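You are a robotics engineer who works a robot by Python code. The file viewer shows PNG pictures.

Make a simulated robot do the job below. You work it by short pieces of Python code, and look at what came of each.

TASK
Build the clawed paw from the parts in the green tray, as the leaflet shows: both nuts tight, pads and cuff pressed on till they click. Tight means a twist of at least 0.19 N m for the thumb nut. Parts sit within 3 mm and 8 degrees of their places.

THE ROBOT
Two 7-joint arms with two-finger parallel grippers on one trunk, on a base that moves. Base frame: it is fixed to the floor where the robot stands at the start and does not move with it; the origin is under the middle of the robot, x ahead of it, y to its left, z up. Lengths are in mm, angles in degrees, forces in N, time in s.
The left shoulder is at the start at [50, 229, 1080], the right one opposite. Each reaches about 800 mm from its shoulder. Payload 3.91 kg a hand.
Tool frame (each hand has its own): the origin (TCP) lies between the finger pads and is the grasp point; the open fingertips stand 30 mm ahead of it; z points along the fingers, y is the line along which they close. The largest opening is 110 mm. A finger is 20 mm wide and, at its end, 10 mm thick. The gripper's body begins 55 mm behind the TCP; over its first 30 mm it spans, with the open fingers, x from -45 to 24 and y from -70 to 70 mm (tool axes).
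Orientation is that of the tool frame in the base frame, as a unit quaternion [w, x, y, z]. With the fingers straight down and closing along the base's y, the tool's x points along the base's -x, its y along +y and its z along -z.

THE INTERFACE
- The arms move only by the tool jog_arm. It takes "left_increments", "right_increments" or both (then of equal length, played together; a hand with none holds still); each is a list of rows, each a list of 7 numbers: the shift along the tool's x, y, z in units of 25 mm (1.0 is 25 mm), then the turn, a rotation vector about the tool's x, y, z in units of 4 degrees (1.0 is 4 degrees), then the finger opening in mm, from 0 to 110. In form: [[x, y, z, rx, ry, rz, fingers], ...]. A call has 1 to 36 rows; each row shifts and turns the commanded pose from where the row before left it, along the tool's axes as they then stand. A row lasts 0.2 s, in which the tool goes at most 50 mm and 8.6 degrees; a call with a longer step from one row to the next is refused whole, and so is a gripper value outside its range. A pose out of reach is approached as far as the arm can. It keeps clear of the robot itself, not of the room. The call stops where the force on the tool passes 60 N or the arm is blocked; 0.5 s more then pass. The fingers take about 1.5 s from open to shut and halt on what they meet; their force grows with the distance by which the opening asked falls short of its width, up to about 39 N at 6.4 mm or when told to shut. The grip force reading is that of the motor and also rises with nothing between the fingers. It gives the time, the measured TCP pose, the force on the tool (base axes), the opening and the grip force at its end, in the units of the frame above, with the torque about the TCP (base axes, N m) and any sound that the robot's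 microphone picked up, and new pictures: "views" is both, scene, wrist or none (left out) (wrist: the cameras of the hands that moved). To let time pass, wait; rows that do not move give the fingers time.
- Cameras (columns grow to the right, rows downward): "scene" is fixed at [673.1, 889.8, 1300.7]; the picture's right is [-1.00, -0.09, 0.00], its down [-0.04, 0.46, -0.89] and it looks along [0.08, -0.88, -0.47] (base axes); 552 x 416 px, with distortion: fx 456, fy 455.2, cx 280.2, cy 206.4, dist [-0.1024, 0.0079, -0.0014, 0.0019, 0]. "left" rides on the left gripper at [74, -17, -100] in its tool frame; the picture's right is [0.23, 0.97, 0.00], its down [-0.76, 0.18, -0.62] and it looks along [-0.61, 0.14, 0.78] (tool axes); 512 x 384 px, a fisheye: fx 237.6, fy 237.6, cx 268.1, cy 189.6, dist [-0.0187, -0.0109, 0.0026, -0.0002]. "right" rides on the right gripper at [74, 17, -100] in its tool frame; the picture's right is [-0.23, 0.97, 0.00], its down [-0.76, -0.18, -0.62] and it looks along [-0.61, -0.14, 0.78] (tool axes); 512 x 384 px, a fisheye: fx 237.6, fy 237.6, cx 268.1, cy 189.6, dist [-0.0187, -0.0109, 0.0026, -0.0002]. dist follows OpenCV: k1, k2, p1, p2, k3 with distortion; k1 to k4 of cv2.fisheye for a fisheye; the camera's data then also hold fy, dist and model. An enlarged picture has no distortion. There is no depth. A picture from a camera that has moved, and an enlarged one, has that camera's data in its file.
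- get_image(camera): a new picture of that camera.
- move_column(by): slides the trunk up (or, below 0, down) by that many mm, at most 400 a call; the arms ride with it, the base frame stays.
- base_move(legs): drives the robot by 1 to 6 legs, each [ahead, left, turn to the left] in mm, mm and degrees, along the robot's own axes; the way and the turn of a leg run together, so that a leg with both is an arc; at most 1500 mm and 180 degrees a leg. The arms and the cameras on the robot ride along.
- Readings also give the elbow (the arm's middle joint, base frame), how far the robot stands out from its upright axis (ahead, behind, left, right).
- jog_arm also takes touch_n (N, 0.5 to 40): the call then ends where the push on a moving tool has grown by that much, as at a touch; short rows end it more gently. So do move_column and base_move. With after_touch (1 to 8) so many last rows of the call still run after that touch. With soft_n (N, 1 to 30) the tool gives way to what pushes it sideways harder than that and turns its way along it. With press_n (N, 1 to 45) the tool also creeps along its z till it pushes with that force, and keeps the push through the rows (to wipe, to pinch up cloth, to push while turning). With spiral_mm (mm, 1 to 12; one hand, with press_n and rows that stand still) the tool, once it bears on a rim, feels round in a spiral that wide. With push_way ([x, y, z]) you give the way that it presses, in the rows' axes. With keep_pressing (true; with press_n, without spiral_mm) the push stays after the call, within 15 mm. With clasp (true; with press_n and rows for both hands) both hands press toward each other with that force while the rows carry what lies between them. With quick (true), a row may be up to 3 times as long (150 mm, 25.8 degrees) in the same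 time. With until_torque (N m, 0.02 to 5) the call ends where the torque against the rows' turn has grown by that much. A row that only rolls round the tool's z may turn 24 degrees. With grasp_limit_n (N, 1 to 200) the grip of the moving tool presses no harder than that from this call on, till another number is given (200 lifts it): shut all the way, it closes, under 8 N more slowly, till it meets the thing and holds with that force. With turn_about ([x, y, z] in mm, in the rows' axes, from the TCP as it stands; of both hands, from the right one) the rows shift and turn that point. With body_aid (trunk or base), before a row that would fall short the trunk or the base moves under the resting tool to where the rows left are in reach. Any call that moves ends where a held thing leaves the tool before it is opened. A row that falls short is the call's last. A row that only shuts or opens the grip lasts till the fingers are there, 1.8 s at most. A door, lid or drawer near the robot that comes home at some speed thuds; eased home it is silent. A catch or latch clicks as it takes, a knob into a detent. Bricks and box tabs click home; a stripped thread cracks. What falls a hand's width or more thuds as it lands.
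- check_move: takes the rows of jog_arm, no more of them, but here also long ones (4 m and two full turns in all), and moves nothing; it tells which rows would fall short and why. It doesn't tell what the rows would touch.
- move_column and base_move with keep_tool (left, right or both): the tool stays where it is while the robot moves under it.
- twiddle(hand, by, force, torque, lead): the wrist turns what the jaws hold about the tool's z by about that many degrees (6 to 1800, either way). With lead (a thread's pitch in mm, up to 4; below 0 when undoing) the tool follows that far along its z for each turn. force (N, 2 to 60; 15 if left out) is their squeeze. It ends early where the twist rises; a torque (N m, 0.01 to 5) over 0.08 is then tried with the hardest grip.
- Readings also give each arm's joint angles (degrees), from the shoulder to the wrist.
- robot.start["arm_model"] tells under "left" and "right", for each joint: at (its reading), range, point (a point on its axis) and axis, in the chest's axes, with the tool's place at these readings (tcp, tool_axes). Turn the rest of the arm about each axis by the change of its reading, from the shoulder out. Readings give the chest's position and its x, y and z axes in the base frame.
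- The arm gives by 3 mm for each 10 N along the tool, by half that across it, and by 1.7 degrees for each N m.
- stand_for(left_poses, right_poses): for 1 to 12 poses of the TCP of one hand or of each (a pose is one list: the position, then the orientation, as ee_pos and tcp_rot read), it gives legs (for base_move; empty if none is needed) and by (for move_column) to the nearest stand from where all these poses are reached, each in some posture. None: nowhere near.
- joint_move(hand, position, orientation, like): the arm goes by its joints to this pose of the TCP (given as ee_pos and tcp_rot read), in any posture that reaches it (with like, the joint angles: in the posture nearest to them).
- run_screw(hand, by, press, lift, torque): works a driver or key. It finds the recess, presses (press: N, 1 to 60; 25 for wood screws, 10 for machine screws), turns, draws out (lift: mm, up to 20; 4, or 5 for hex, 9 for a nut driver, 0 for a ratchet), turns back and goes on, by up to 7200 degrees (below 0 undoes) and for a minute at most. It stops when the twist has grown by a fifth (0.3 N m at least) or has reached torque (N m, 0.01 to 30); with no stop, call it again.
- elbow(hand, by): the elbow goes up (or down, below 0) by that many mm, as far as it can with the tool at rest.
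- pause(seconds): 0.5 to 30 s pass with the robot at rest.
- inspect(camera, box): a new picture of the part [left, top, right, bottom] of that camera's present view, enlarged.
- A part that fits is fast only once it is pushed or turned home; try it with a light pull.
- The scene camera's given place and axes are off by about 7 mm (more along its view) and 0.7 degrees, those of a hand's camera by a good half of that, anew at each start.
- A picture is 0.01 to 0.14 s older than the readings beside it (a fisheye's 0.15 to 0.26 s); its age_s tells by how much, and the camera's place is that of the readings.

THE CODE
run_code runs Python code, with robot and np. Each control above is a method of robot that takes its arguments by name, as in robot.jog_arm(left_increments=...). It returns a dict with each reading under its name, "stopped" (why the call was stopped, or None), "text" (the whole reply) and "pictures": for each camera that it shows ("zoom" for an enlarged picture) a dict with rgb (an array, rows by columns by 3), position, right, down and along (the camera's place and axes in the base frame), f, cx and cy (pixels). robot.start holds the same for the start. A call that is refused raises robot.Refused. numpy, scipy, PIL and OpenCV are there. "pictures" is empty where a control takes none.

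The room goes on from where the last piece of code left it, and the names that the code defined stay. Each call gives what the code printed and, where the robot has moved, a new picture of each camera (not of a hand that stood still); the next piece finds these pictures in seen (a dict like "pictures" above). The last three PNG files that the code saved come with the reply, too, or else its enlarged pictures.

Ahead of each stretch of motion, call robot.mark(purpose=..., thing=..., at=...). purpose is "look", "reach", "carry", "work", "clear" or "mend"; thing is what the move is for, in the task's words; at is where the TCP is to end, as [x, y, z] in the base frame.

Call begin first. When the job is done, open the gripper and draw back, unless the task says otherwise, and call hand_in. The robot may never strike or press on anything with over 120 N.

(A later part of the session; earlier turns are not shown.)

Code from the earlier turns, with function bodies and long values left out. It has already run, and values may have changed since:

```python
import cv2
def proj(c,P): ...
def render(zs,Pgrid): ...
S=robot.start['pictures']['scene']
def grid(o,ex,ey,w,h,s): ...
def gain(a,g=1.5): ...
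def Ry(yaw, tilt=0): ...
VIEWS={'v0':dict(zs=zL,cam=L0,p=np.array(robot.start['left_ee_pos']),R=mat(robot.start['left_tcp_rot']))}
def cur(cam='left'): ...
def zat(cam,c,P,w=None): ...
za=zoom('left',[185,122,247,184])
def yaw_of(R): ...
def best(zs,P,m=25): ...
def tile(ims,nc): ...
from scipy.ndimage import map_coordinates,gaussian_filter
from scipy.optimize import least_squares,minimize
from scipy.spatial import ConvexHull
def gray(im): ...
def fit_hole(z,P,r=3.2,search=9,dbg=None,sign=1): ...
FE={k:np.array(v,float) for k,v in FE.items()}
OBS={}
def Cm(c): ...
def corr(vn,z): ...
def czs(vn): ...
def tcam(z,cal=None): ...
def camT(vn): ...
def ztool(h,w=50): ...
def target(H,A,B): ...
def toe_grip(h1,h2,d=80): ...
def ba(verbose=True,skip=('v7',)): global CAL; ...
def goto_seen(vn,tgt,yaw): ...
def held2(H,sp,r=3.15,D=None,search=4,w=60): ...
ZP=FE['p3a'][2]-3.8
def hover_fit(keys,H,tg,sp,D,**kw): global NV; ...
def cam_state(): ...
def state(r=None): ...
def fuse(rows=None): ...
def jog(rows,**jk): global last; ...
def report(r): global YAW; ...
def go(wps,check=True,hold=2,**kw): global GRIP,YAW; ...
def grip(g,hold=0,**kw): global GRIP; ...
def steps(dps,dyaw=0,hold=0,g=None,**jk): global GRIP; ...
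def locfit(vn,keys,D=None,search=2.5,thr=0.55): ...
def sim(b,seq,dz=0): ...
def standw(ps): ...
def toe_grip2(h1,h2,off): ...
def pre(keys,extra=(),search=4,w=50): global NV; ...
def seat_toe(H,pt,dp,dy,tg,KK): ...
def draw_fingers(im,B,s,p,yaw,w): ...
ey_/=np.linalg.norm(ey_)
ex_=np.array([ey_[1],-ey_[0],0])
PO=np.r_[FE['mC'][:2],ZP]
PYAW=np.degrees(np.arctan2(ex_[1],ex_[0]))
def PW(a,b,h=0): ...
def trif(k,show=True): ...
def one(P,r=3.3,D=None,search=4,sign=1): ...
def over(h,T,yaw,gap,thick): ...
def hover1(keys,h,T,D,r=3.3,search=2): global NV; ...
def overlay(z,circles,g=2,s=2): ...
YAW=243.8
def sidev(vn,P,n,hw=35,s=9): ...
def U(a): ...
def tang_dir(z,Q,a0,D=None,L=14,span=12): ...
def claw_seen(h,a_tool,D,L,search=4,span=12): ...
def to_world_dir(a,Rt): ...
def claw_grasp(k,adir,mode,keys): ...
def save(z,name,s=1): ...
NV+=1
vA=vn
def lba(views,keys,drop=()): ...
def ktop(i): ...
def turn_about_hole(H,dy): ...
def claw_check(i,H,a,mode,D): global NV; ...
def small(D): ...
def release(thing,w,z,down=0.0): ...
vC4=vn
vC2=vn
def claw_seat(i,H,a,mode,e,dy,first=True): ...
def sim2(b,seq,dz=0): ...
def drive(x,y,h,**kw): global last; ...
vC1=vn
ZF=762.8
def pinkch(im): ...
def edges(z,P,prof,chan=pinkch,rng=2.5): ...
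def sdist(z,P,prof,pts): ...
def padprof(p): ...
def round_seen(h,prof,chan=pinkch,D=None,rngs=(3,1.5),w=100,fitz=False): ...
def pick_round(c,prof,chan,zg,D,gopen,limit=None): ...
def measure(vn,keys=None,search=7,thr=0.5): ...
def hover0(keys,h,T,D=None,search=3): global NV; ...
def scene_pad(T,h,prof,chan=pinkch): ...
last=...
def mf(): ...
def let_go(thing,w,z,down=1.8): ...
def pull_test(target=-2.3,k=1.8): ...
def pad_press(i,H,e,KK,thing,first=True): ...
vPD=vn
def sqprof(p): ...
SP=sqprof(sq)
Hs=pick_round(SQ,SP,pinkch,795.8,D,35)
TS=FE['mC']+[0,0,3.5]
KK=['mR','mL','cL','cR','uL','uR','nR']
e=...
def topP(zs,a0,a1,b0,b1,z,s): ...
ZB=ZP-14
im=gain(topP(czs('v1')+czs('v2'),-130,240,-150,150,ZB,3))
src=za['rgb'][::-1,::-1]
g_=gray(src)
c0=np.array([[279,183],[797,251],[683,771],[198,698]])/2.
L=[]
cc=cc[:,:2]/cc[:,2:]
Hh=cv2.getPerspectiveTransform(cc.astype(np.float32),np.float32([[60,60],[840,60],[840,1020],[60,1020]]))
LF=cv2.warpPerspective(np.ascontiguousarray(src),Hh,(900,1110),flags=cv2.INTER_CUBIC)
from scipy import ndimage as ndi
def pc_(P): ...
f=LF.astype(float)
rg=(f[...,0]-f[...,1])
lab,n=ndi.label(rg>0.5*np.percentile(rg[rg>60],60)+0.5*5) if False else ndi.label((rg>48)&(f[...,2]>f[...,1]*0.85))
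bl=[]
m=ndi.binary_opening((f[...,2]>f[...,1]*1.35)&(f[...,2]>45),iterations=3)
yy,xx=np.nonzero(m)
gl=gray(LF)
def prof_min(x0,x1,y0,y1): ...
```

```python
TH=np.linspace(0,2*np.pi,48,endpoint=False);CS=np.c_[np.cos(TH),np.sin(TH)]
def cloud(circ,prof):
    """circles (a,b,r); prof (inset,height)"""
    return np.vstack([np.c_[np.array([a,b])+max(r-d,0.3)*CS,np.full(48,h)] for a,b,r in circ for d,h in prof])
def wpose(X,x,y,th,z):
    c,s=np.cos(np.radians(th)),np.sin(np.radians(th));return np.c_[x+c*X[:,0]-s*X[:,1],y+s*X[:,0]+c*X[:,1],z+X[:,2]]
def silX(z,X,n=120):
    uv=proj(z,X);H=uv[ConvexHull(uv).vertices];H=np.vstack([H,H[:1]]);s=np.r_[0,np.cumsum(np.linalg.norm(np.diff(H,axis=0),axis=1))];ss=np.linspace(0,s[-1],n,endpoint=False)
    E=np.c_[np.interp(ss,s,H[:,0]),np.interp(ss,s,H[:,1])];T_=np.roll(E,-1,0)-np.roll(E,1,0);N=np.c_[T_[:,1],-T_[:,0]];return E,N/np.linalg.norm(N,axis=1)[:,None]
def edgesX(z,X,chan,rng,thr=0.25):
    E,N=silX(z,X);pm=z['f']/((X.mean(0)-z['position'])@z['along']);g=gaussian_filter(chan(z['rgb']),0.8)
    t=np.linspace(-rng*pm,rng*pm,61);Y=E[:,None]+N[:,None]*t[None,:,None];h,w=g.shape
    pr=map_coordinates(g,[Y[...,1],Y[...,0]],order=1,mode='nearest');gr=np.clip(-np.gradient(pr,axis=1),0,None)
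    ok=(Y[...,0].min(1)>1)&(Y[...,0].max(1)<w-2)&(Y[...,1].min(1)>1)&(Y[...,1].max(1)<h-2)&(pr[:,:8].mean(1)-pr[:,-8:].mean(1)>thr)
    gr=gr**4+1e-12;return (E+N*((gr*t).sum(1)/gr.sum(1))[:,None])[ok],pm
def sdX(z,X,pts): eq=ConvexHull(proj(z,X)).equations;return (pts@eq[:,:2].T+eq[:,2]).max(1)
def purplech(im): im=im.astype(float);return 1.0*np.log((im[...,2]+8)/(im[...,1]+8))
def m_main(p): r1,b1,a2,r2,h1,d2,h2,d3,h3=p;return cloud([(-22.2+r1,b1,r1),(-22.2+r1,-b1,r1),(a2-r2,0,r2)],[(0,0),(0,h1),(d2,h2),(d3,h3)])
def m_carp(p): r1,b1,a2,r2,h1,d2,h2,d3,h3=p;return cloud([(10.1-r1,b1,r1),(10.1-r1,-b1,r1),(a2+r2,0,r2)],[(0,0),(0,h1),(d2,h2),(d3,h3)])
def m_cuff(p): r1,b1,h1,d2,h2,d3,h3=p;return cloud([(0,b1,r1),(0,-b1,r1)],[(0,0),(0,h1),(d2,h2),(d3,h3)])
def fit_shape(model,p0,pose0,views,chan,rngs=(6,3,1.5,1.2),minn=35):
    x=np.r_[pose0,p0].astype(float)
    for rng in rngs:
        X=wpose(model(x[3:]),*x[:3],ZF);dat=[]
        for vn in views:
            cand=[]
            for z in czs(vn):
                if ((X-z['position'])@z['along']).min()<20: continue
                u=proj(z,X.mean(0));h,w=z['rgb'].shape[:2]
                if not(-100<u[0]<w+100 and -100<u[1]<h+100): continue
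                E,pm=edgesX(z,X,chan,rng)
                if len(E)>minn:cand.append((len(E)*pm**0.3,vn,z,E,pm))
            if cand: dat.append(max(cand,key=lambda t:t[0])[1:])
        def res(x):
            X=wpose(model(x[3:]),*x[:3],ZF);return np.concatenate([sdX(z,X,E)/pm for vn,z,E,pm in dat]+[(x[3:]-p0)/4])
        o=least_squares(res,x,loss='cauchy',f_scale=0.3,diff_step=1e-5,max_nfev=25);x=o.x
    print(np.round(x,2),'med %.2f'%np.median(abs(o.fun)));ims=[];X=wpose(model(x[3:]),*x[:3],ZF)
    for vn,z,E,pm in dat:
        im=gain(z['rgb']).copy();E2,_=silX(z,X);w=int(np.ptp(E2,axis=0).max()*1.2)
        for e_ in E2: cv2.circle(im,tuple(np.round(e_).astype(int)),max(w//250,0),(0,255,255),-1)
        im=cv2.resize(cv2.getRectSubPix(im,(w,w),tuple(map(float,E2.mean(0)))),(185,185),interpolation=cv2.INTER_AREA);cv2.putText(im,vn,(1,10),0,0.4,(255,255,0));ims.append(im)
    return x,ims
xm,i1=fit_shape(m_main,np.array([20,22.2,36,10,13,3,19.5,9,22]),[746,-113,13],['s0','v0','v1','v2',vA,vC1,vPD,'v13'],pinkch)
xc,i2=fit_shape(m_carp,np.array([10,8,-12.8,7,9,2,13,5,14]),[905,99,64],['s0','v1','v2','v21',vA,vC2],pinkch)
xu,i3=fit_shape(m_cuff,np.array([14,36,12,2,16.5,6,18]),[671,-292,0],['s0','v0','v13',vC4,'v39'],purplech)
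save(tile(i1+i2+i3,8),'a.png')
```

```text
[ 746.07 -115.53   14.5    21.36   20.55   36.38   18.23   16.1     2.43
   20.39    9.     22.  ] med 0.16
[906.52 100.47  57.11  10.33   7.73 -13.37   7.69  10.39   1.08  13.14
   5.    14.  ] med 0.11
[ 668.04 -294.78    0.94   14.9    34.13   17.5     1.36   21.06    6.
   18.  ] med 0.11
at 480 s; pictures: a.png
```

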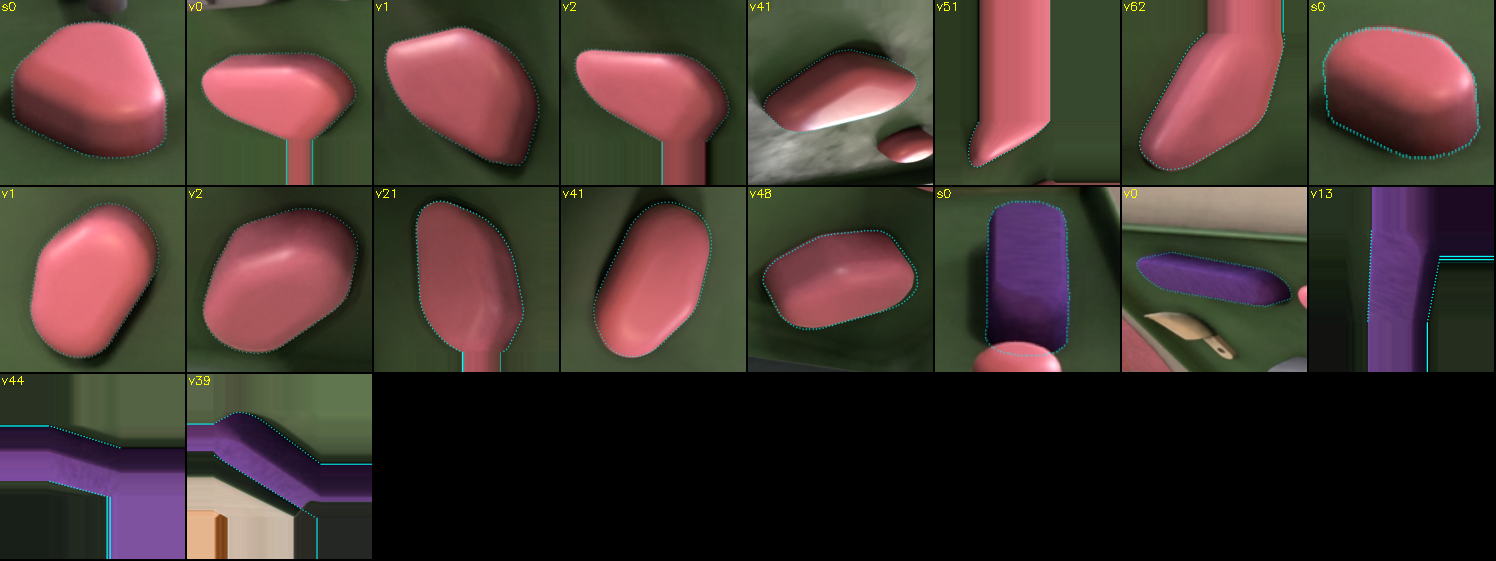

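```python
XM=m_main(np.r_[21.4,20.55,36.3,18.2,xm[7:]]);XC=m_carp(xc[3:]);XU=m_cuff(xu[3:])
def wcam(z):
    pt,Rt=state();t=tcam(z);o=dict(z);R=Rt@Cm(t);o.update(position=pt+Rt@t['position'],right=R[:,0],down=R[:,1],along=R[:,2]);return o
def shape_seen(X,ps,chan,D=None,rngs=(4,2,1.2),zw=0.6,pts=((0,0),),w=110,thr=0.25):
    """ps = x,y,theta,z of the part in the frame of the present pose estimate; returns it refined"""
    ps=np.array(ps,float);pt,Rt=state();z0=ps[3]
    zs=[wcam(ztool(Rt.T@(wpose(np.array([[a,b,X[:,2].max()/2]]),*ps)[0]-pt),w)) for a,b in pts]
    for rng in rngs:
        dat=[(z,)+edgesX(z,wpose(X,*ps),chan,rng,thr) for z in zs]
        o=least_squares(lambda x:np.concatenate([sdX(z,wpose(X,*x),E)/pm for z,E,pm in dat]+[[(x[3]-z0)*zw]]),ps,loss='cauchy',f_scale=0.2,diff_step=1e-6,x_scale=[1,1,1,1]);ps=o.x
    h=Rt.T@(np.array([ps[0],ps[1],ps[3]])-pt);rel=(ps[2]-yaw_of(Rt)+180)%360-180
    print('  part',np.round(ps,2),'in tool',np.round(h,2),'rel yaw %.2f'%rel,'n',[len(d[1]) for d in dat],'med %.2f'%np.median(abs(o.fun)))
    if D is not None:
        for z,E,pm in dat:
            im=gain(z['rgb']).copy()
            for e_ in silX(z,wpose(X,*ps))[0]: cv2.circle(im,tuple(np.round(e_).astype(int)),1,(0,255,255),-1)
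            for e_ in E: cv2.circle(im,tuple(np.round(e_).astype(int)),1,(255,255,0),-1)
            D.append(im)
    return ps,h,rel
def held_pose(h,rel):
    pt,Rt=state();W=pt+Rt@h;return np.array([W[0],W[1],yaw_of(Rt)+rel,W[2]])
robot.mark(purpose='reach',thing='big pad',at=[xm[0],xm[1],797.5])
go([([775,180,862],120),([780,-10,850],172),([xm[0]+2,xm[1]+8,834],193),([xm[0],xm[1],826],194.5)],v=38,w=8.3,g=97)
D=[];ps,h,rel=shape_seen(XM,np.r_[xm[:3],ZF],pinkch,D,pts=((5,22),(5,-22)),w=120);save(tile(D,2),'a.png')
```

```text
t 483.6 pos [ 745.4 -115.9  826.7] yaw 194.5 lean [-0.  -0.1] F [-0.2, 0.5, 0.0] M [0.0, 0.0, -0.01] w 96.8 elb [ 793.  179. 1062.] q [ 86  50 -99 125 -99  81 117] stop 
  part [ 745.58 -114.67   14.45  761.56] in tool [ 0.57 -1.27 65.12] rel yaw 179.97 n [88, 83] med 0.06
at 484 s; pictures: scene, left, a.png
```

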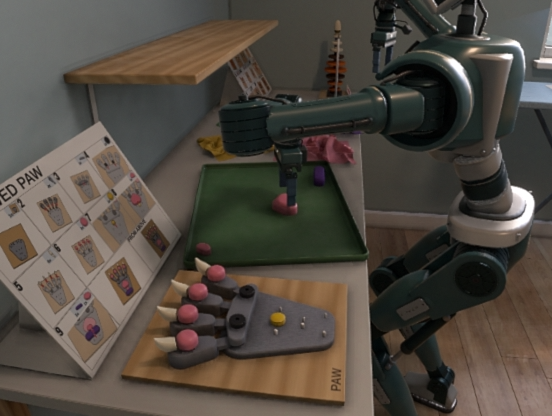

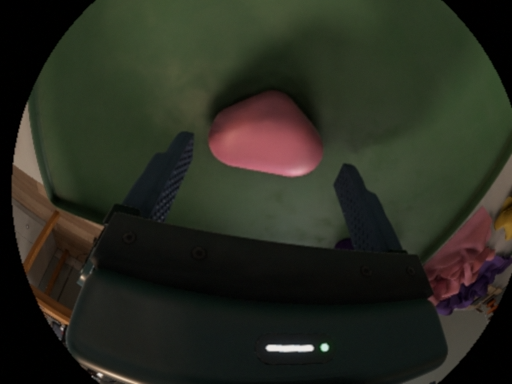

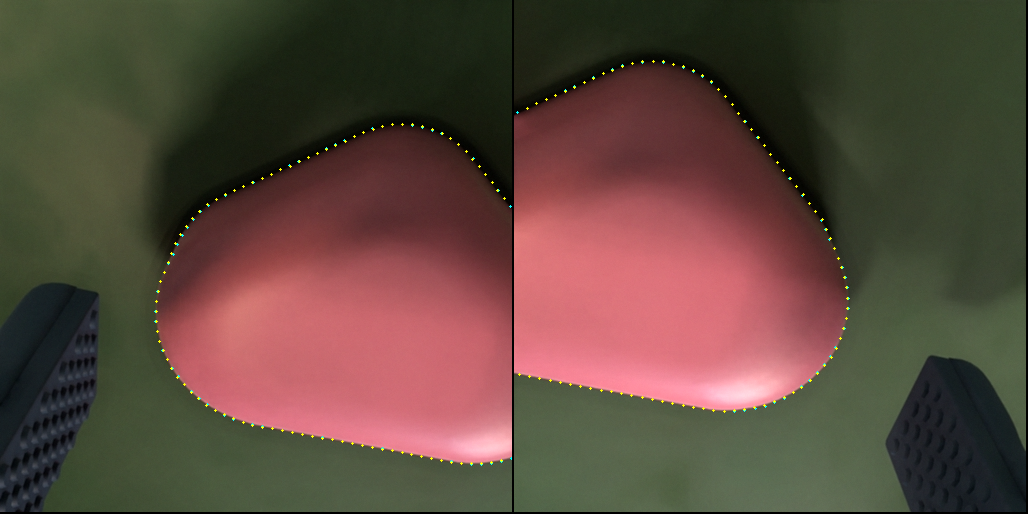

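```python
go([([ps[0],ps[1],796.8],ps[2]+180)],v=20,hold=0)
grip(0,hold=2)
D=[];ps,Hm,relm=shape_seen(XM,np.r_[ps[:3],762.2],pinkch,D,pts=((5,22),(5,-22)),w=130,rngs=(3,1.5,1.2))
def target_for(h,rel,T,th,z):
    y=th-rel;y+=360*round((YAW-y)/360);p=np.array([T[0],T[1],0])-Ry(y)@h;p[2]=z+h[2];return p,y
tp,y=target_for(Hm,relm,PO,PYAW,ZP+12+6);p,_=state();print(tp,y)
robot.mark(purpose='carry',thing='big pad',at=[tp[0],tp[1],ZP+Hm[2]])
go([([p[0]+2,p[1]+4,832],YAW),([785,90,862],186),([735,280,866],y),([tp[0]-1,tp[1]-3,858],y),(tp,y)],v=38)
KK=['nR','nL','P4','P1','uL','uR','cL','cR'];D2=[];pt,e=hover0(KK,Hm,PO,D2)
ps,Hm2,relm2=shape_seen(XM,held_pose(Hm,relm),pinkch,D,pts=((5,22),(5,-22)),w=130,rngs=(2,1.2),zw=2)
def scene_shape(X,ps,marks=(),w=110):
    zs=corr('s0',zat('scene',S,[ps[0],ps[1],ps[3]+5],w));im=overlay(zs,[(m,1.5) for m in marks],g=1.6,s=1.5)
    for e_ in silX(zs,wpose(X,*ps))[0]: cv2.circle(im,tuple(np.round((e_+.5)*1.5-.5).astype(int)),1,(0,255,255),-1)
    return im
save(tile([cv2.resize(d,(220,220)) for d in D]+D2,6),'a.png');save(scene_shape(XM,ps,[FE['mL']+[0,0,4.3]]),'b.png')
```

```text
t 484.7 pos [ 745.2 -114.6  797.5] yaw 194.4 lean [-0.  -0.1] F [-0.7, -0.1, -0.1] M [-0.02, 0.02, 0.03] w 96.8 elb [ 789.  181. 1050.] q [  82   50 -101  124 -104   79  117] stop 
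t 485.9 pos [ 745.1 -114.6  797.7] yaw 194.4 lean [-0.1 -0.1] F [0.4, 1.1, 0.0] M [0.03, -0.03, -0.01] w 82.7 elb [ 789.  181. 1050.] q [  82   50 -101  124 -104   79  117] stop 
  part [ 745.42 -114.79   14.34  762.49] in tool [ 0.33  0.22 35.25] rel yaw 179.98 n [79, 80] med 0.06
[728.0761205  325.49269575 836.8142201 ] 177.15525056622047
t 489.6 pos [727.1 325.8 836.3] yaw 177.3 lean [-0.1 -0. ] F [-0.9, -0.4, -0.2] M [0.04, 0.01, 0.01] w 82.7 elb [ 432.  378. 1075.] q [  91  132 -102  119  -96   81   11] stop 
  view v72 2 [ 2.01  0.06  0.68  0.   -0.01  0.05] max res 0.07
  tool [728.19 325.86 836.31] lean [-0.09 -0.05] err [ -0.06  -0.34 -17.49]
  part [728.4  325.58 357.28 801.03] in tool [ 0.49  0.25 35.28] rel yaw 179.97 n [79, 80] med 0.05
at 490 s; pictures: scene, left, a.png, b.png
```

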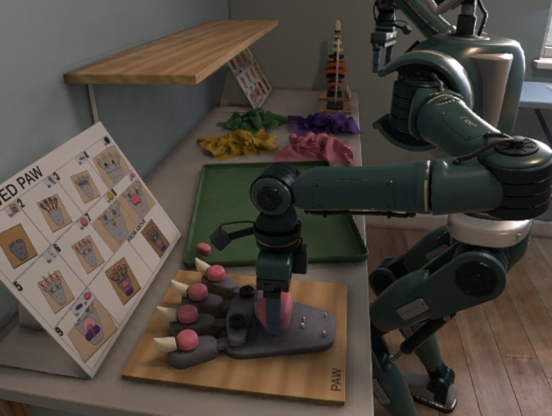

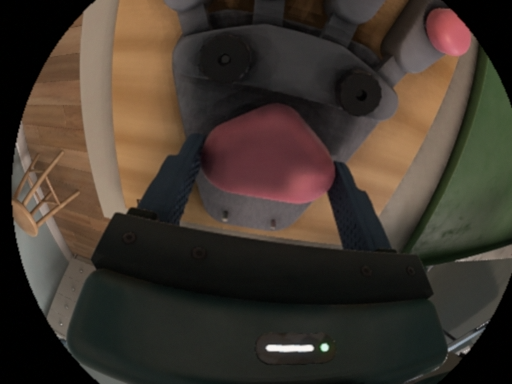

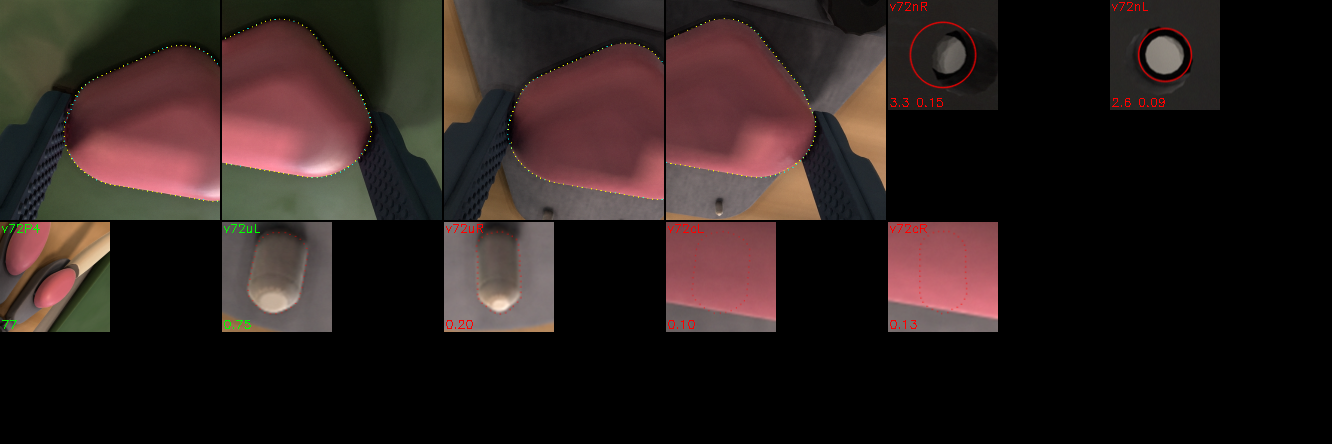

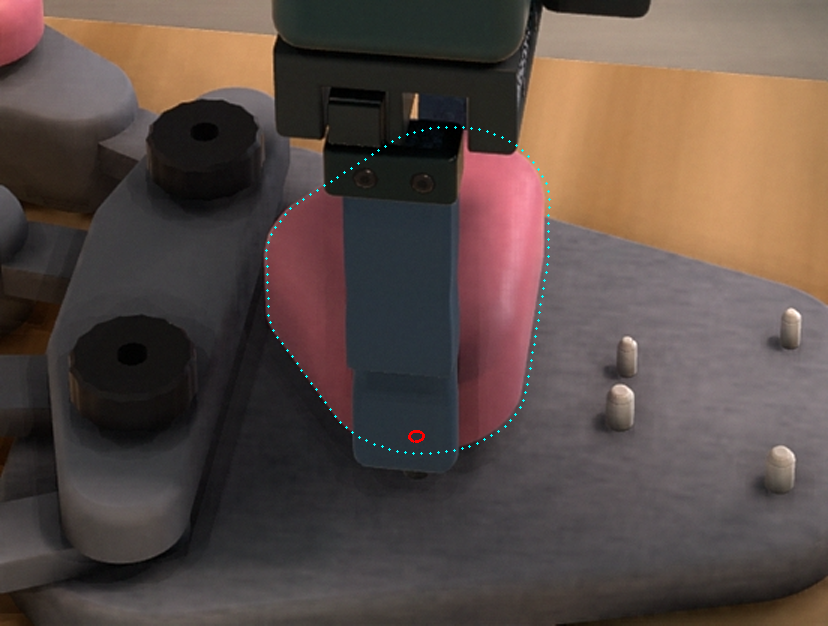

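```python
_m=measure
def measure(vn,keys=None,search=7,thr=0.5):
    dbg=_m(vn,[k for k in keys if k not in('sL','sR')],search,thr) if [k for k in keys if k not in('sL','sR')] else []
    for k in keys:
        if k in('sL','sR'):
            z=best(czs(vn),FE[k])
            if z is None: continue
            Q,r_,q=fit_hole(z,FE[k],2.0,search,dbg,sign=-1);ok=q<0.05 and 1.8<r_<2.2;d_=Cm(z).T@(Q-z['position']);d_/=np.linalg.norm(d_)
            if ok: OBS[vn,k]=d_
            cv2.putText(dbg[-1],'%s %.2f %.2f'%(k,r_,q),(1,106),0,0.4,(0,255,0) if ok else (255,0,0))
    return dbg
Hm=(Hm+Hm2)/2
steps([[-0.3,-0.25,-2],[0,0,-2],[0,0,-1.7],[0,0,-1.5]],-0.1,hold=2,touch_n=5)
KK=['sL','sR','P4','uL','uR'];D2=[];pt,e=hover0(KK,Hm,PO,D2)
ps,Hm2,relm2=shape_seen(XM,held_pose(Hm,relm),pinkch,None,pts=((5,22),(5,-22)),w=130,rngs=(2,1.2),zw=2)
save(tile(D2,6),'a.png');save(scene_shape(XM,ps,[FE['mL']+[0,0,4.3]]),'b.png')
```

```text
t 491.0 pos [726.7 325.7 829.2] yaw 177.1 lean [-0.1  0. ] F [-0.1, -0.1, -0.6] M [0.0, 0.0, -0.02] w 82.7 elb [ 432.  378. 1075.] q [  91  132 -103  119  -97   80   11] stop 
  view v73 3 [ 2.15  0.11 -0.24 -0.01 -0.04  0.03] max res 0.07
  tool [727.27 325.7  829.41] lean [-0.12  0.04] err [  0.81  -0.21 -10.58]
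  part [727.69 325.43 357.13 794.16] in tool [ 0.5   0.26 35.25] rel yaw -179.96 n [77, 80] med 0.06
at 491 s; pictures: scene, left, a.png, b.png
```

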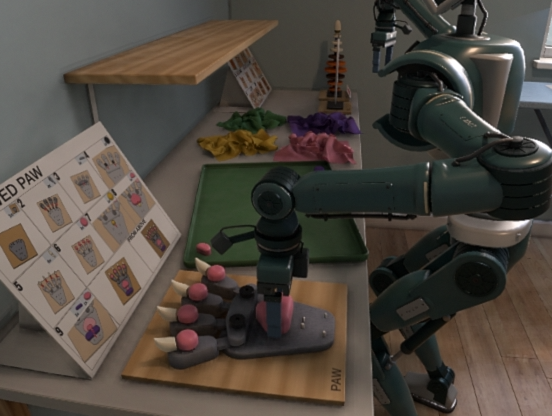

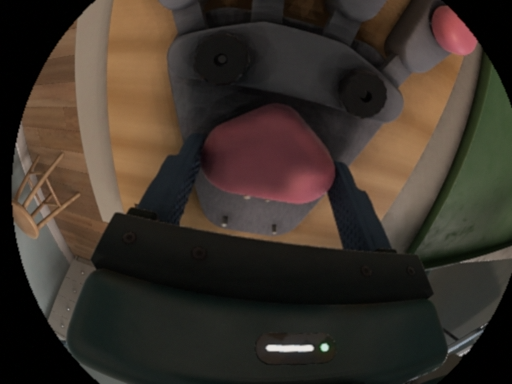

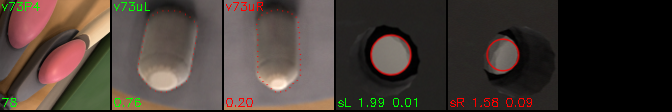

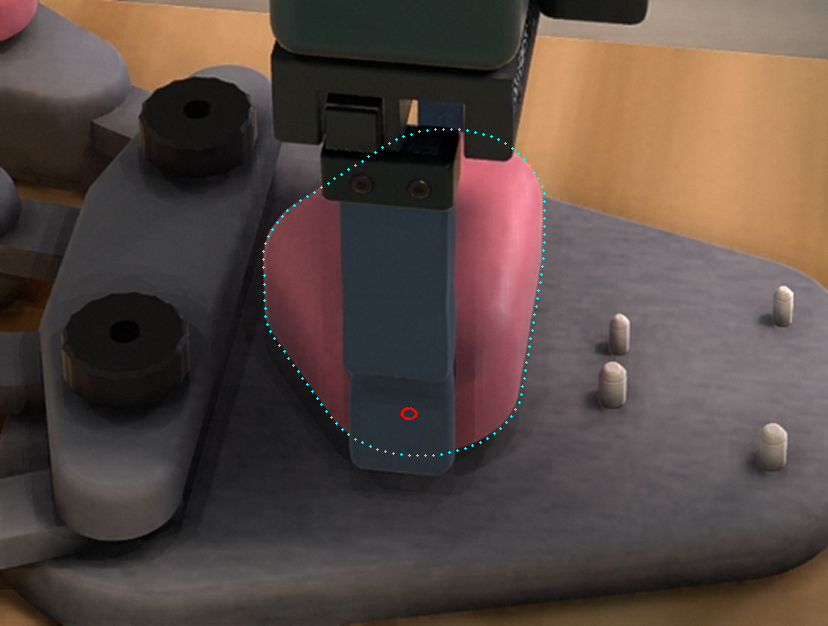

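```python
robot.mark(purpose='work',thing='big pad',at=[728,325.5,ZP+Hm[2]])
d=e[2]-3.0
steps([[0.4,-0.15,-0.4]]+[[0,0,(d+0.4)/9]]*9,hold=3,touch_n=14)
snapped='snap' in last['text'] or 'click' in last['text'];print('pressed',mf(),snapped)
if last['stopped']: last=robot.pause(seconds=0.5)
pt,e=hover0(KK,Hm,PO)
ps,Hm2,relm2=shape_seen(XM,held_pose(Hm,relm),pinkch,None,pts=((5,22),(5,-22)),w=130,rngs=(2,1.2),zw=1)
if snapped and e[2]>-0.8: pull_test(k=2.2);pt,e=hover0(KK,Hm,PO)
save(scene_shape(XM,ps,[FE['mL']+[0,0,4.3]]),'b.png')
```

```text
t 493.8 pos [727.3 325.7 816.8] yaw 177.1 lean [-0.1 -0. ] F [-5.5, 0.8, 6.0] M [-0.08, -0.02, 0.0] w 82.7 elb [ 439.  377. 1076.] q [  91  132 -105  118  -97   77   11] stop 
    ['heard: snap']
pressed [-3.97  0.83  5.93] True
  view v74 1 [ 1.02 -0.35 -0.22 -0.   -0.01 -0.  ] max res 0.02
  tool [727.81 325.31 819.17] lean [-0.19 -0.16] err [ 0.31  0.3  -0.33]
  part [728.08 325.02 357.14 783.46] in tool [ 0.46  0.33 35.23] rel yaw -179.95 n [78, 69] med 0.09
t 494.9 pos [727.3 325.6 821.5] yaw 177.1 lean [-0.1 -0.1] F [-2.5, -0.2, -0.5] M [-0.06, -0.05, 0.01] w 82.7 elb [ 439.  379. 1076.] q [  91  132 -105  118  -97   77   11] stop 
  pull [-2.68 -0.51 -1.91] raised 3.7
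  view v75 1 [ 1.05 -0.31 -0.22 -0.   -0.01 -0.  ] max res 0.02
  tool [727.82 325.32 819.19] lean [-0.2  -0.18] err [ 0.31  0.3  -0.36]
at 495 s; pictures: scene, left, b.png
```

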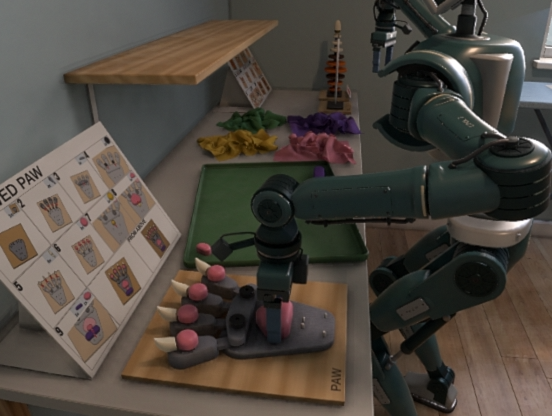

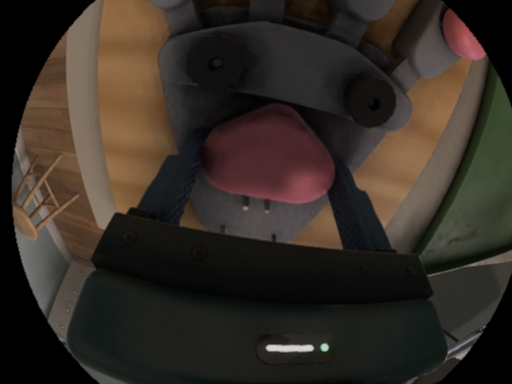

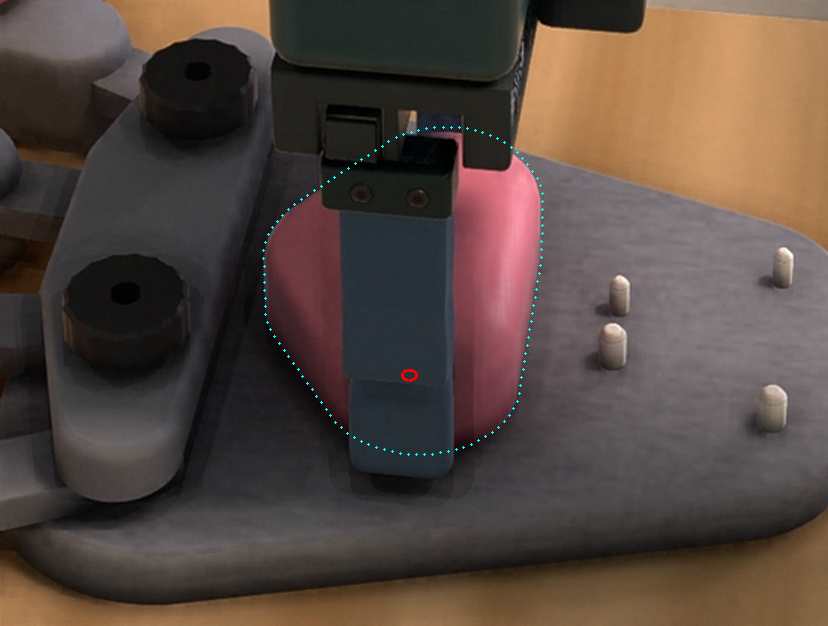

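```python
let_go('big pad',92,858,1.0)
robot.mark(purpose='reach',thing='cuff',at=[xu[0],xu[1],797.5])
go([([785,120,860],150),([760,-130,852],108),([xu[0]+8,xu[1]+15,840],92),([xu[0],xu[1],833],91)],v=40,w=8.3,g=42,gspan=(0.05,0.7))
vn='v%d'%NV;NV+=1;c=cur('left');p,R=state();VIEWS[vn]=dict(zs=[zat('left',c,(xu[0],xu[1]+b_,772),90) for b_ in(-35,0,35)]+[zat('left',c,(xu[0],xu[1],772),170)],cam=c,p=p,R=R);vU=vn
D=[];ps,h,rel=shape_seen(XU,np.r_[xu[:3],ZF],purplech,D,pts=((0,-28),(0,28)),w=110,zw=1.0)
xu2,i3=fit_shape(m_cuff,xu[3:],xu[:3],['s0','v0','v13',vC4,'v39',vU],purplech,rngs=(3,1.5,1.2))
save(tile(D,2),'a.png')
```

```text
t 495.5 pos [727.4 325.5 818.6] yaw 177.1 lean [-0.1 -0.1] F [-0.5, 0.8, -0.3] M [0.01, 0.01, -0.02] w 92.2 elb [ 441.  380. 1076.] q [  91  131 -105  118  -97   78   11] stop 
t 495.8 pos [727.2 325.5 818.5] yaw 177.1 lean [-0.1 -0.1] F [-0.1, 0.2, -0.6] M [0.01, -0.03, 0.0] w 92.2 elb [ 441.  380. 1076.] q [  91  131 -105  118  -97   78   11] stop 
t 496.6 pos [727.2 325.3 858.1] yaw 177.1 lean [-0.1 -0.1] F [-1.0, 0.1, 1.3] M [0.03, -0.01, -0.02] w 92.2 elb [ 430.  376. 1079.] q [ 89 133 -96 120 -93  84  11] stop 
t 500.9 pos [ 668.9 -294.1  832.1] yaw 91.2 lean [0.2 0.2] F [0.2, 0.1, 0.9] M [0.0, -0.01, 0.01] w 41.5 elb [ 794.  -25. 1060.] q [ 87  12 -98 104 -95  83  30] stop 
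  part [ 667.14 -298.5     0.86  764.62] in tool [ 4.58  2.06 67.44] rel yaw -90.31 n [84, 71] med 0.08
[ 667.99 -295.43    0.93   14.95   33.74   18.24    1.34   20.91    6.
   18.  ] med 0.14
at 501 s; pictures: scene, left, a.png
```

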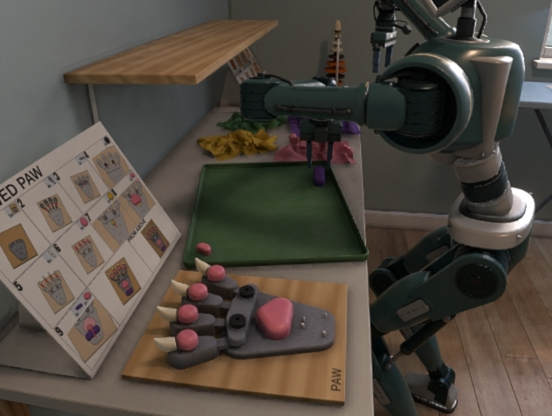

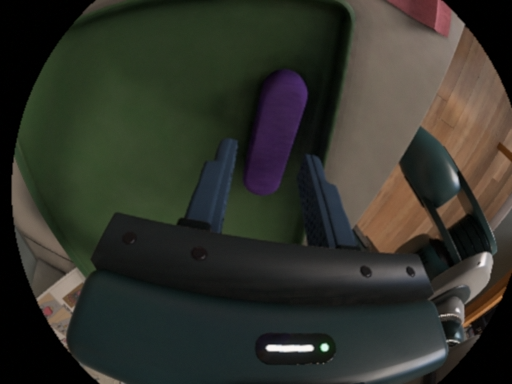

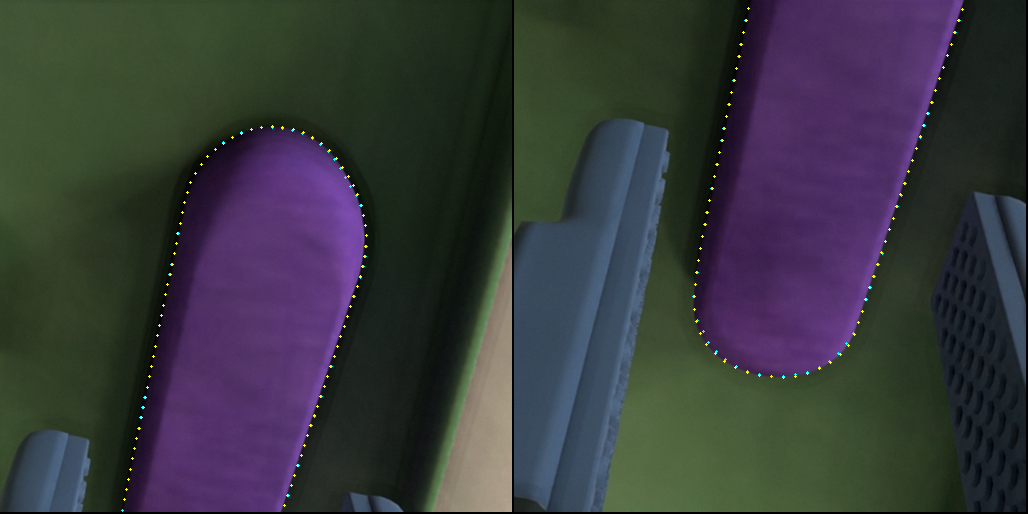

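```python
print(camT(vU)[0],state()[0],last['left_ee_pos'])
VIEWS['s4']=dict(zs=[zat('scene',S,(668,-295,772))],cam=S)
def gam(a): return (255*np.clip(a/255.*1.8,0,1)**0.6).astype(np.uint8)
XU=m_cuff(xu2[3:]);ims=[]
for z in [czs('s4')[0],czs(vU)[0],czs(vU)[2],best(czs('v0'),(668,-295,772))]:
    im=gam(z['rgb']).copy();E2,_=silX(z,wpose(XU,*xu2[:3],ZF));sc_=1
    if np.ptp(E2,axis=0).max()<300:
        w=int(np.ptp(E2,axis=0).max()*1.2);c0=E2.mean(0);im=cv2.resize(cv2.getRectSubPix(im,(w,w),tuple(map(float,c0))),(512,512),interpolation=cv2.INTER_CUBIC);E2=(E2-c0)*512/w+255.5
    for e_ in E2[::2]: cv2.circle(im,tuple(np.round(e_).astype(int)),1,(0,255,255),-1)
    ims.append(im)
save(tile(ims,2),'a.png')
```

```text
[ 669.48569889 -293.43873068  831.39008094] [ 668.89350585 -294.10467293  832.08601115] [670.1, -293.5, 830.9]
at 501 s; pictures: a.png
```

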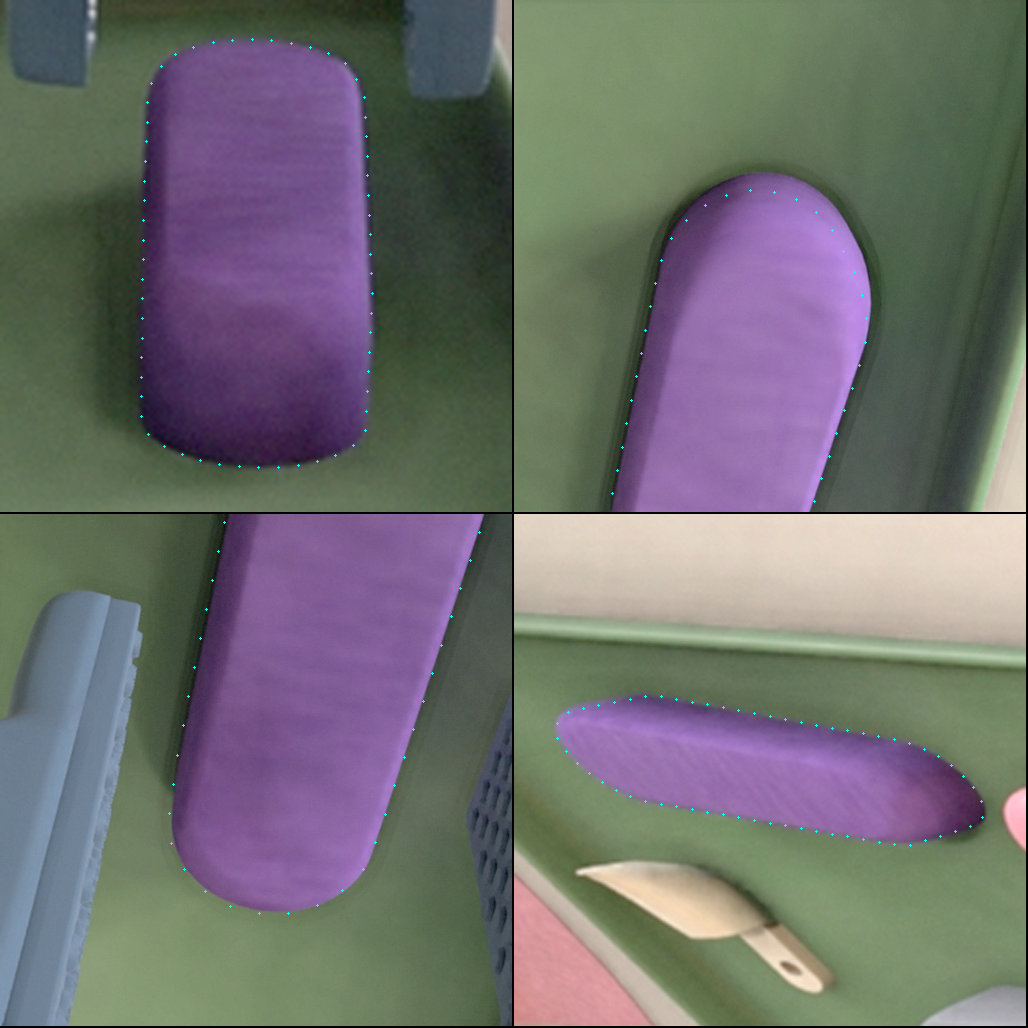

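```python
def m_cuff2(p):
    r0,b0,r1,b1,r2,b2,r3,b3,h3=p
    return np.vstack([np.c_[np.array([0,s*b])+r*CS,np.full(48,h)] for r,b,h in[(r0,b0,0),(r1,b1,10),(r2,b2,16.5),(r3,b3,h3)] for s in(-1,1)])
p0=np.array([14.6,35.8,14.6,35.5,14.4,34,12.5,32,21]);x=np.r_[668,-296.5,0.9,p0]
vs=['s4','v0','v13',vPD,vC4,'v39',vU];hv=[v for v in vs if v[0]!='s'];off=np.zeros((len(hv),3))
for rng in (3,2,1.2,1.0):
    dat=[]
    for vn in vs:
        X=wpose(m_cuff2(x[3:]),*x[:3],ZF)-(off[hv.index(vn)] if vn in hv else 0)
        for z in czs(vn):
            if ((X-z['position'])@z['along']).min()<20: continue
            u=proj(z,X.mean(0));h_,w_=z['rgb'].shape[:2]
            if not(-150<u[0]<w_+150 and -150<u[1]<h_+150): continue
            E,pm=edgesX(z,X,purplech,rng,0.5)
            if len(E)>12: dat.append((vn,z,E,pm))
    def res(y):
        X=wpose(m_cuff2(y[3:12]),*y[:3],ZF);of=y[12:].reshape(-1,3)
        return np.concatenate([sdX(z,X-(of[hv.index(vn)] if vn in hv else 0),E)/pm for vn,z,E,pm in dat]+[(y[3:12]-p0)/4,(of*np.array([[1.0] if v in(vU,vPD) else [2.0] for v in hv])*0.4).ravel()])
    o=least_squares(res,np.r_[x,off.ravel()],loss='soft_l1',f_scale=0.25,max_nfev=20,x_scale='jac');x=o.x[:12];off=o.x[12:].reshape(-1,3)
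print(np.round(x,2),dict(zip(hv,np.round(off,2).tolist())),np.median(abs(o.fun)),[(d[0],len(d[2])) for d in dat])
xu3=x;XU=m_cuff2(x[3:])
D=[];ps,h,rel=shape_seen(XU,np.r_[x[:3],ZF],purplech,D,pts=((0,-28),(0,28)),w=110,zw=1.0);save(tile([gam(d//2) for d in D],2),'a.png')
```

```text
[ 667.86 -298.07    1.03   15.14   35.66   15.1    35.98   14.88   35.28
   13.38   31.52   21.07] {'v0': [-0.81, -0.03, 0.43], 'v13': [0.09, -0.1, 0.39], 'v62': [-0.39, -0.16, -0.7], 'v44': [0.06, -0.07, -0.1], 'v39': [-0.41, -1.52, -0.17], 'v76': [0.23, -2.11, -0.8]} 0.05831475705140682 [('s4', 120), ('v0', 120), ('v0', 25), ('v13', 46), ('v62', 43), ('v62', 31), ('v62', 13), ('v44', 42), ('v44', 21), ('v39', 70), ('v76', 66), ('v76', 72), ('v76', 61), ('v76', 120)]
  part [ 666.81 -296.78    0.81  764.11] in tool [ 2.85  2.35 67.96] rel yaw -90.36 n [81, 74] med 0.05
at 501 s; pictures: a.png
```

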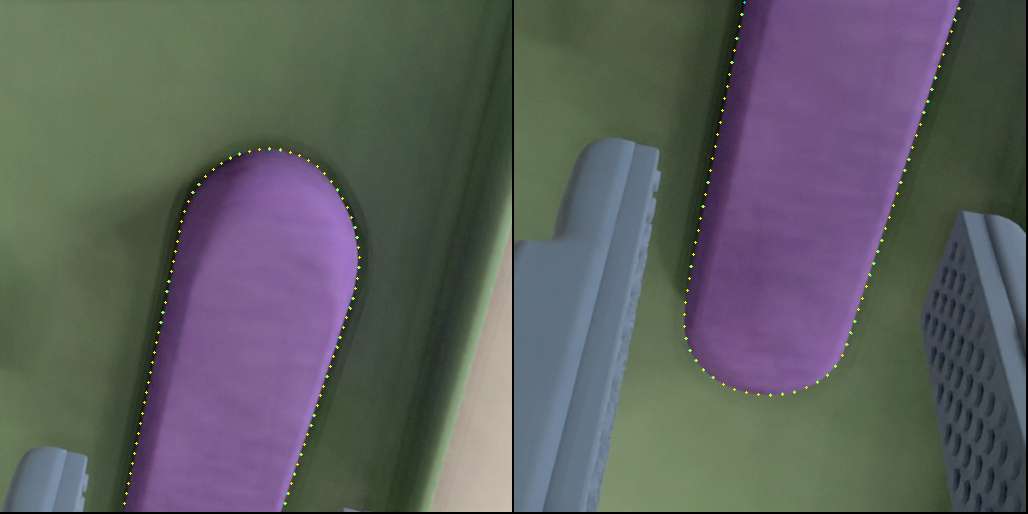

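```python
go([([ps[0],ps[1],797.8],ps[2]+90)],v=20,hold=0)
grip(0,hold=2)
D=[];ps,Hu,relu=shape_seen(XU,np.r_[ps[:3],763.5],purplech,D,pts=((0,-32),(0,20)),w=110,rngs=(3,1.5,1.0),zw=1.0,thr=0.5)
TU=(FE['uL']+FE['uR'])/2;TU[2]=ZP
tp,y=target_for(Hu,relu,TU,PYAW,ZP+8.6+5);p,_=state();print(tp,y)
robot.mark(purpose='carry',thing='cuff',at=[tp[0],tp[1],ZP+Hu[2]])
go([([p[0]+4,p[1]+4,830],YAW),([770,-90,850],90),([780,110,860],89),([700,280,862],y),([tp[0]+1,tp[1]-4,850],y),(tp,y)],v=40)
KK=['cL','cR','nR','sR','P4','P3'];D2=[];pt,e=hover0(KK,Hu,TU,D2)
ps,Hu2,relu2=shape_seen(XU,held_pose(Hu,relu),purplech,D,pts=((0,-32),(0,20)),w=110,rngs=(2,1.0),zw=2,thr=0.4)
save(tile([cv2.resize(d,(220,220)) for d in D]+D2,6),'a.png');save(scene_shape(XU,ps,[FE['uL']+[0,0,4.3]]),'b.png')
```

```text
t 502.2 pos [ 667.7 -296.7  797.7] yaw 90.9 lean [0. 0.] F [-0.2, -0.6, -0.1] M [0.01, -0.01, 0.0] w 41.5 elb [ 792.  -29. 1040.] q [  84   11 -100  101  -98   80   29] stop 
t 503.3 pos [ 668.  -296.6  797.6] yaw 90.9 lean [0.1 0. ] F [0.4, 0.3, -0.9] M [-0.02, 0.02, 0.04] w 28.3 elb [ 792.  -29. 1040.] q [  84   11 -100  101  -98   80   29] stop 
  part [ 6.6786e+02 -2.9570e+02  6.3000e-01  7.6418e+02] in tool [-0.93  0.2  33.39] rel yaw -90.27 n [57, 35] med 0.05
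[652.54789308 328.05959325 830.5521636 ] 87.39906991096808
t 508.1 pos [652.7 327.6 829.6] yaw 87.4 lean [ 0.2 -0. ] F [0.0, 0.2, 0.1] M [0.01, -0.02, 0.01] w 28.3 elb [ 364.  353. 1100.] q [  83  146 -102  128  -95   74  -84] stop 
  view v77 3 [ 1.25  0.81  0.81  0.02 -0.02 -0.01] max res 0.04
  tool [654.42 327.82 829.47] lean [ 0.36 -0.04] err [ -2.08   0.27 -12.52]
  part [654.45 329.02  -2.8  795.45] in tool [-1.22  0.17 34.02] rel yaw -90.27 n [66, 41] med 0.11
at 508 s; pictures: scene, left, a.png, b.png
```

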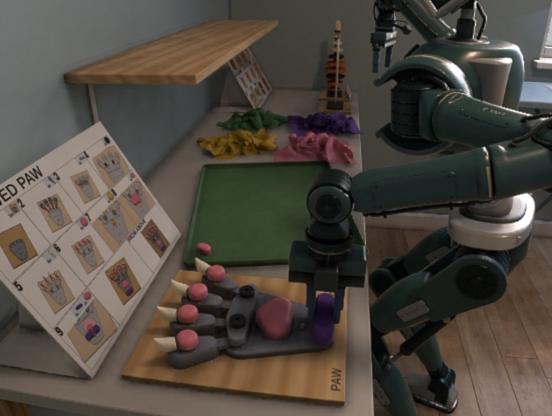

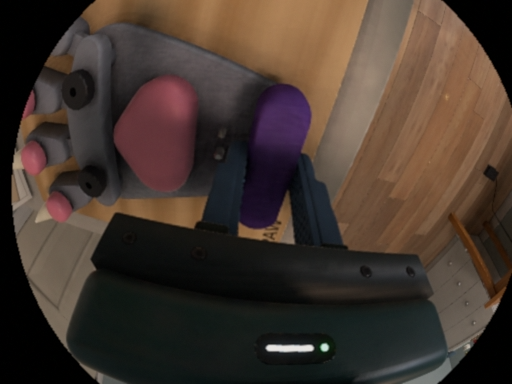

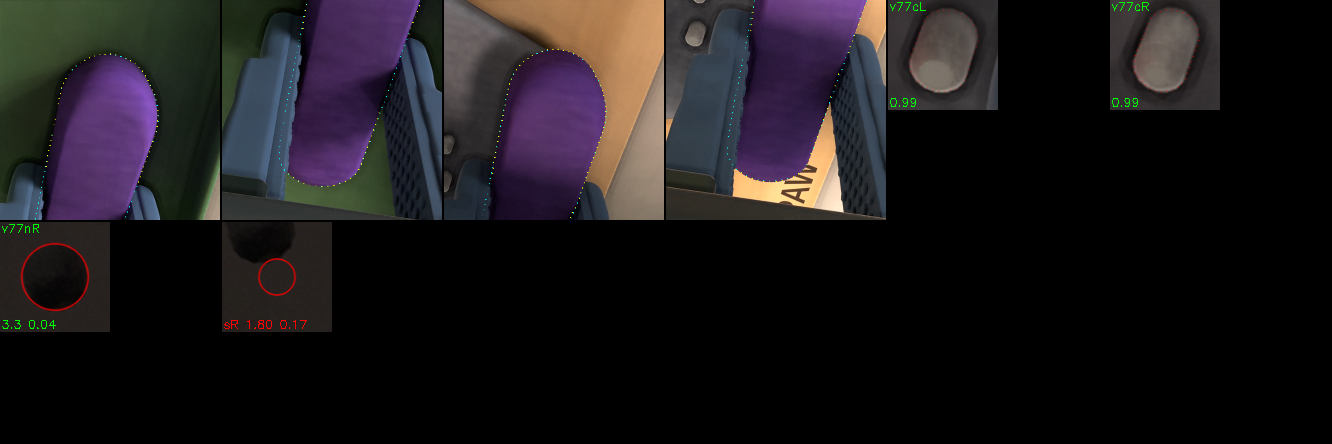

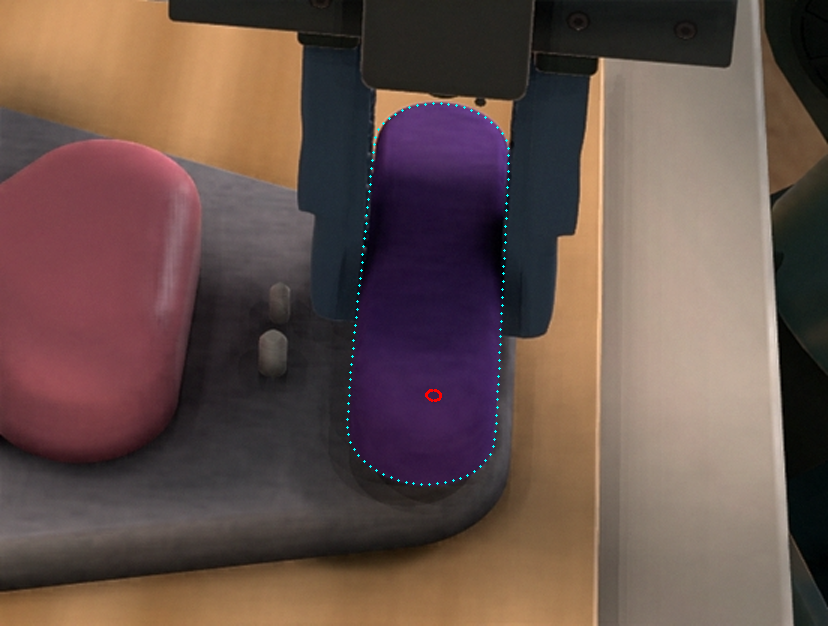

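```python
Hu=(Hu+Hu2)/2;KK=['cL','cR','nR']
steps([[-1.85,0.1,-1.5]],hold=2);pt,e=hover0(KK,Hu,TU)
def press_home(H,T,KK,e,thing,k=2.2):
    robot.mark(purpose='work',thing=thing,at=[T[0],T[1],ZP+H[2]])
    d=e[2]-3.0
    steps([[e[0]*.7,e[1]*.7,-0.4]]+[[0,0,(d+0.4)/9]]*9,hold=3,touch_n=14)
    snapped='snap' in last['text'] or 'click' in last['text'];print('pressed',mf(),snapped)
    st=last['stopped']
    if st: robot.pause(seconds=0.5)
    pt,e=hover0(KK,H,T)
    if snapped and not st and e[2]>-1.0: pull_test(k=k);pt,e=hover0(KK,H,T)
    return e
if np.hypot(*e[:2])<1.1: e=press_home(Hu,TU,KK,e,'cuff')
ps,Hu2,relu2=shape_seen(XU,held_pose(Hu,relu),purplech,None,pts=((0,-32),(0,20)),w=110,rngs=(2,1.0),zw=2,thr=0.4)
save(scene_shape(XU,np.array([TU[0],TU[1],PYAW,ZP])),'b.png')
```

```text
t 508.9 pos [652.5 327.9 827.9] yaw 87.4 lean [ 0.3 -0.1] F [-0.1, -0.2, -1.0] M [-0.01, -0.03, -0.04] w 28.3 elb [ 367.  354. 1114.] q [  81  146 -103  128  -95   71  -84] stop 
  view v78 3 [ 0.46 -1.2   0.27 -0.03 -0.03  0.03] max res 0.07
  tool [652.44 327.23 828.22] lean [ 0.23 -0.15] err [ -0.05   0.78 -10.95]
t 511.6 pos [652.2 328.2 815.3] yaw 87.4 lean [ 0.2 -0. ] F [-0.3, 3.6, 8.3] M [0.04, 0.22, 0.04] w 28.3 elb [ 382.  356. 1141.] q [  74  144 -104  128  -94   64  -82] stop 
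    ['heard: snap']
pressed [0.02 3.52 8.57] True
  view v79 3 [ 0.41 -1.71 -0.03 -0.04 -0.03  0.04] max res 0.09
  tool [652.6  327.81 817.49] lean [-0.03  0.09] err [-0.05  0.05 -0.22]
t 512.7 pos [651.6 329.2 817.7] yaw 87.5 lean [-0.  0.] F [1.7, 2.9, -4.4] M [0.11, 0.11, -0.01] w 28.3 elb [ 384.  355. 1139.] q [  74  144 -104  128  -94   64  -82] stop 
  pull [ 0.66  2.9  -4.74] raised 4.9
  view v80 3 [ 0.43 -1.69 -0.07 -0.04 -0.03  0.03] max res 0.08
  tool [652.6  327.84 817.49] lean [-0.03  0.04] err [-0.05  0.05 -0.22]
  part [652.56 329.02  -2.74 783.69] in tool [-1.16  0.08 33.8 ] rel yaw -90.25 n [64, 41] med 0.11
at 513 s; pictures: scene, left, b.png
```

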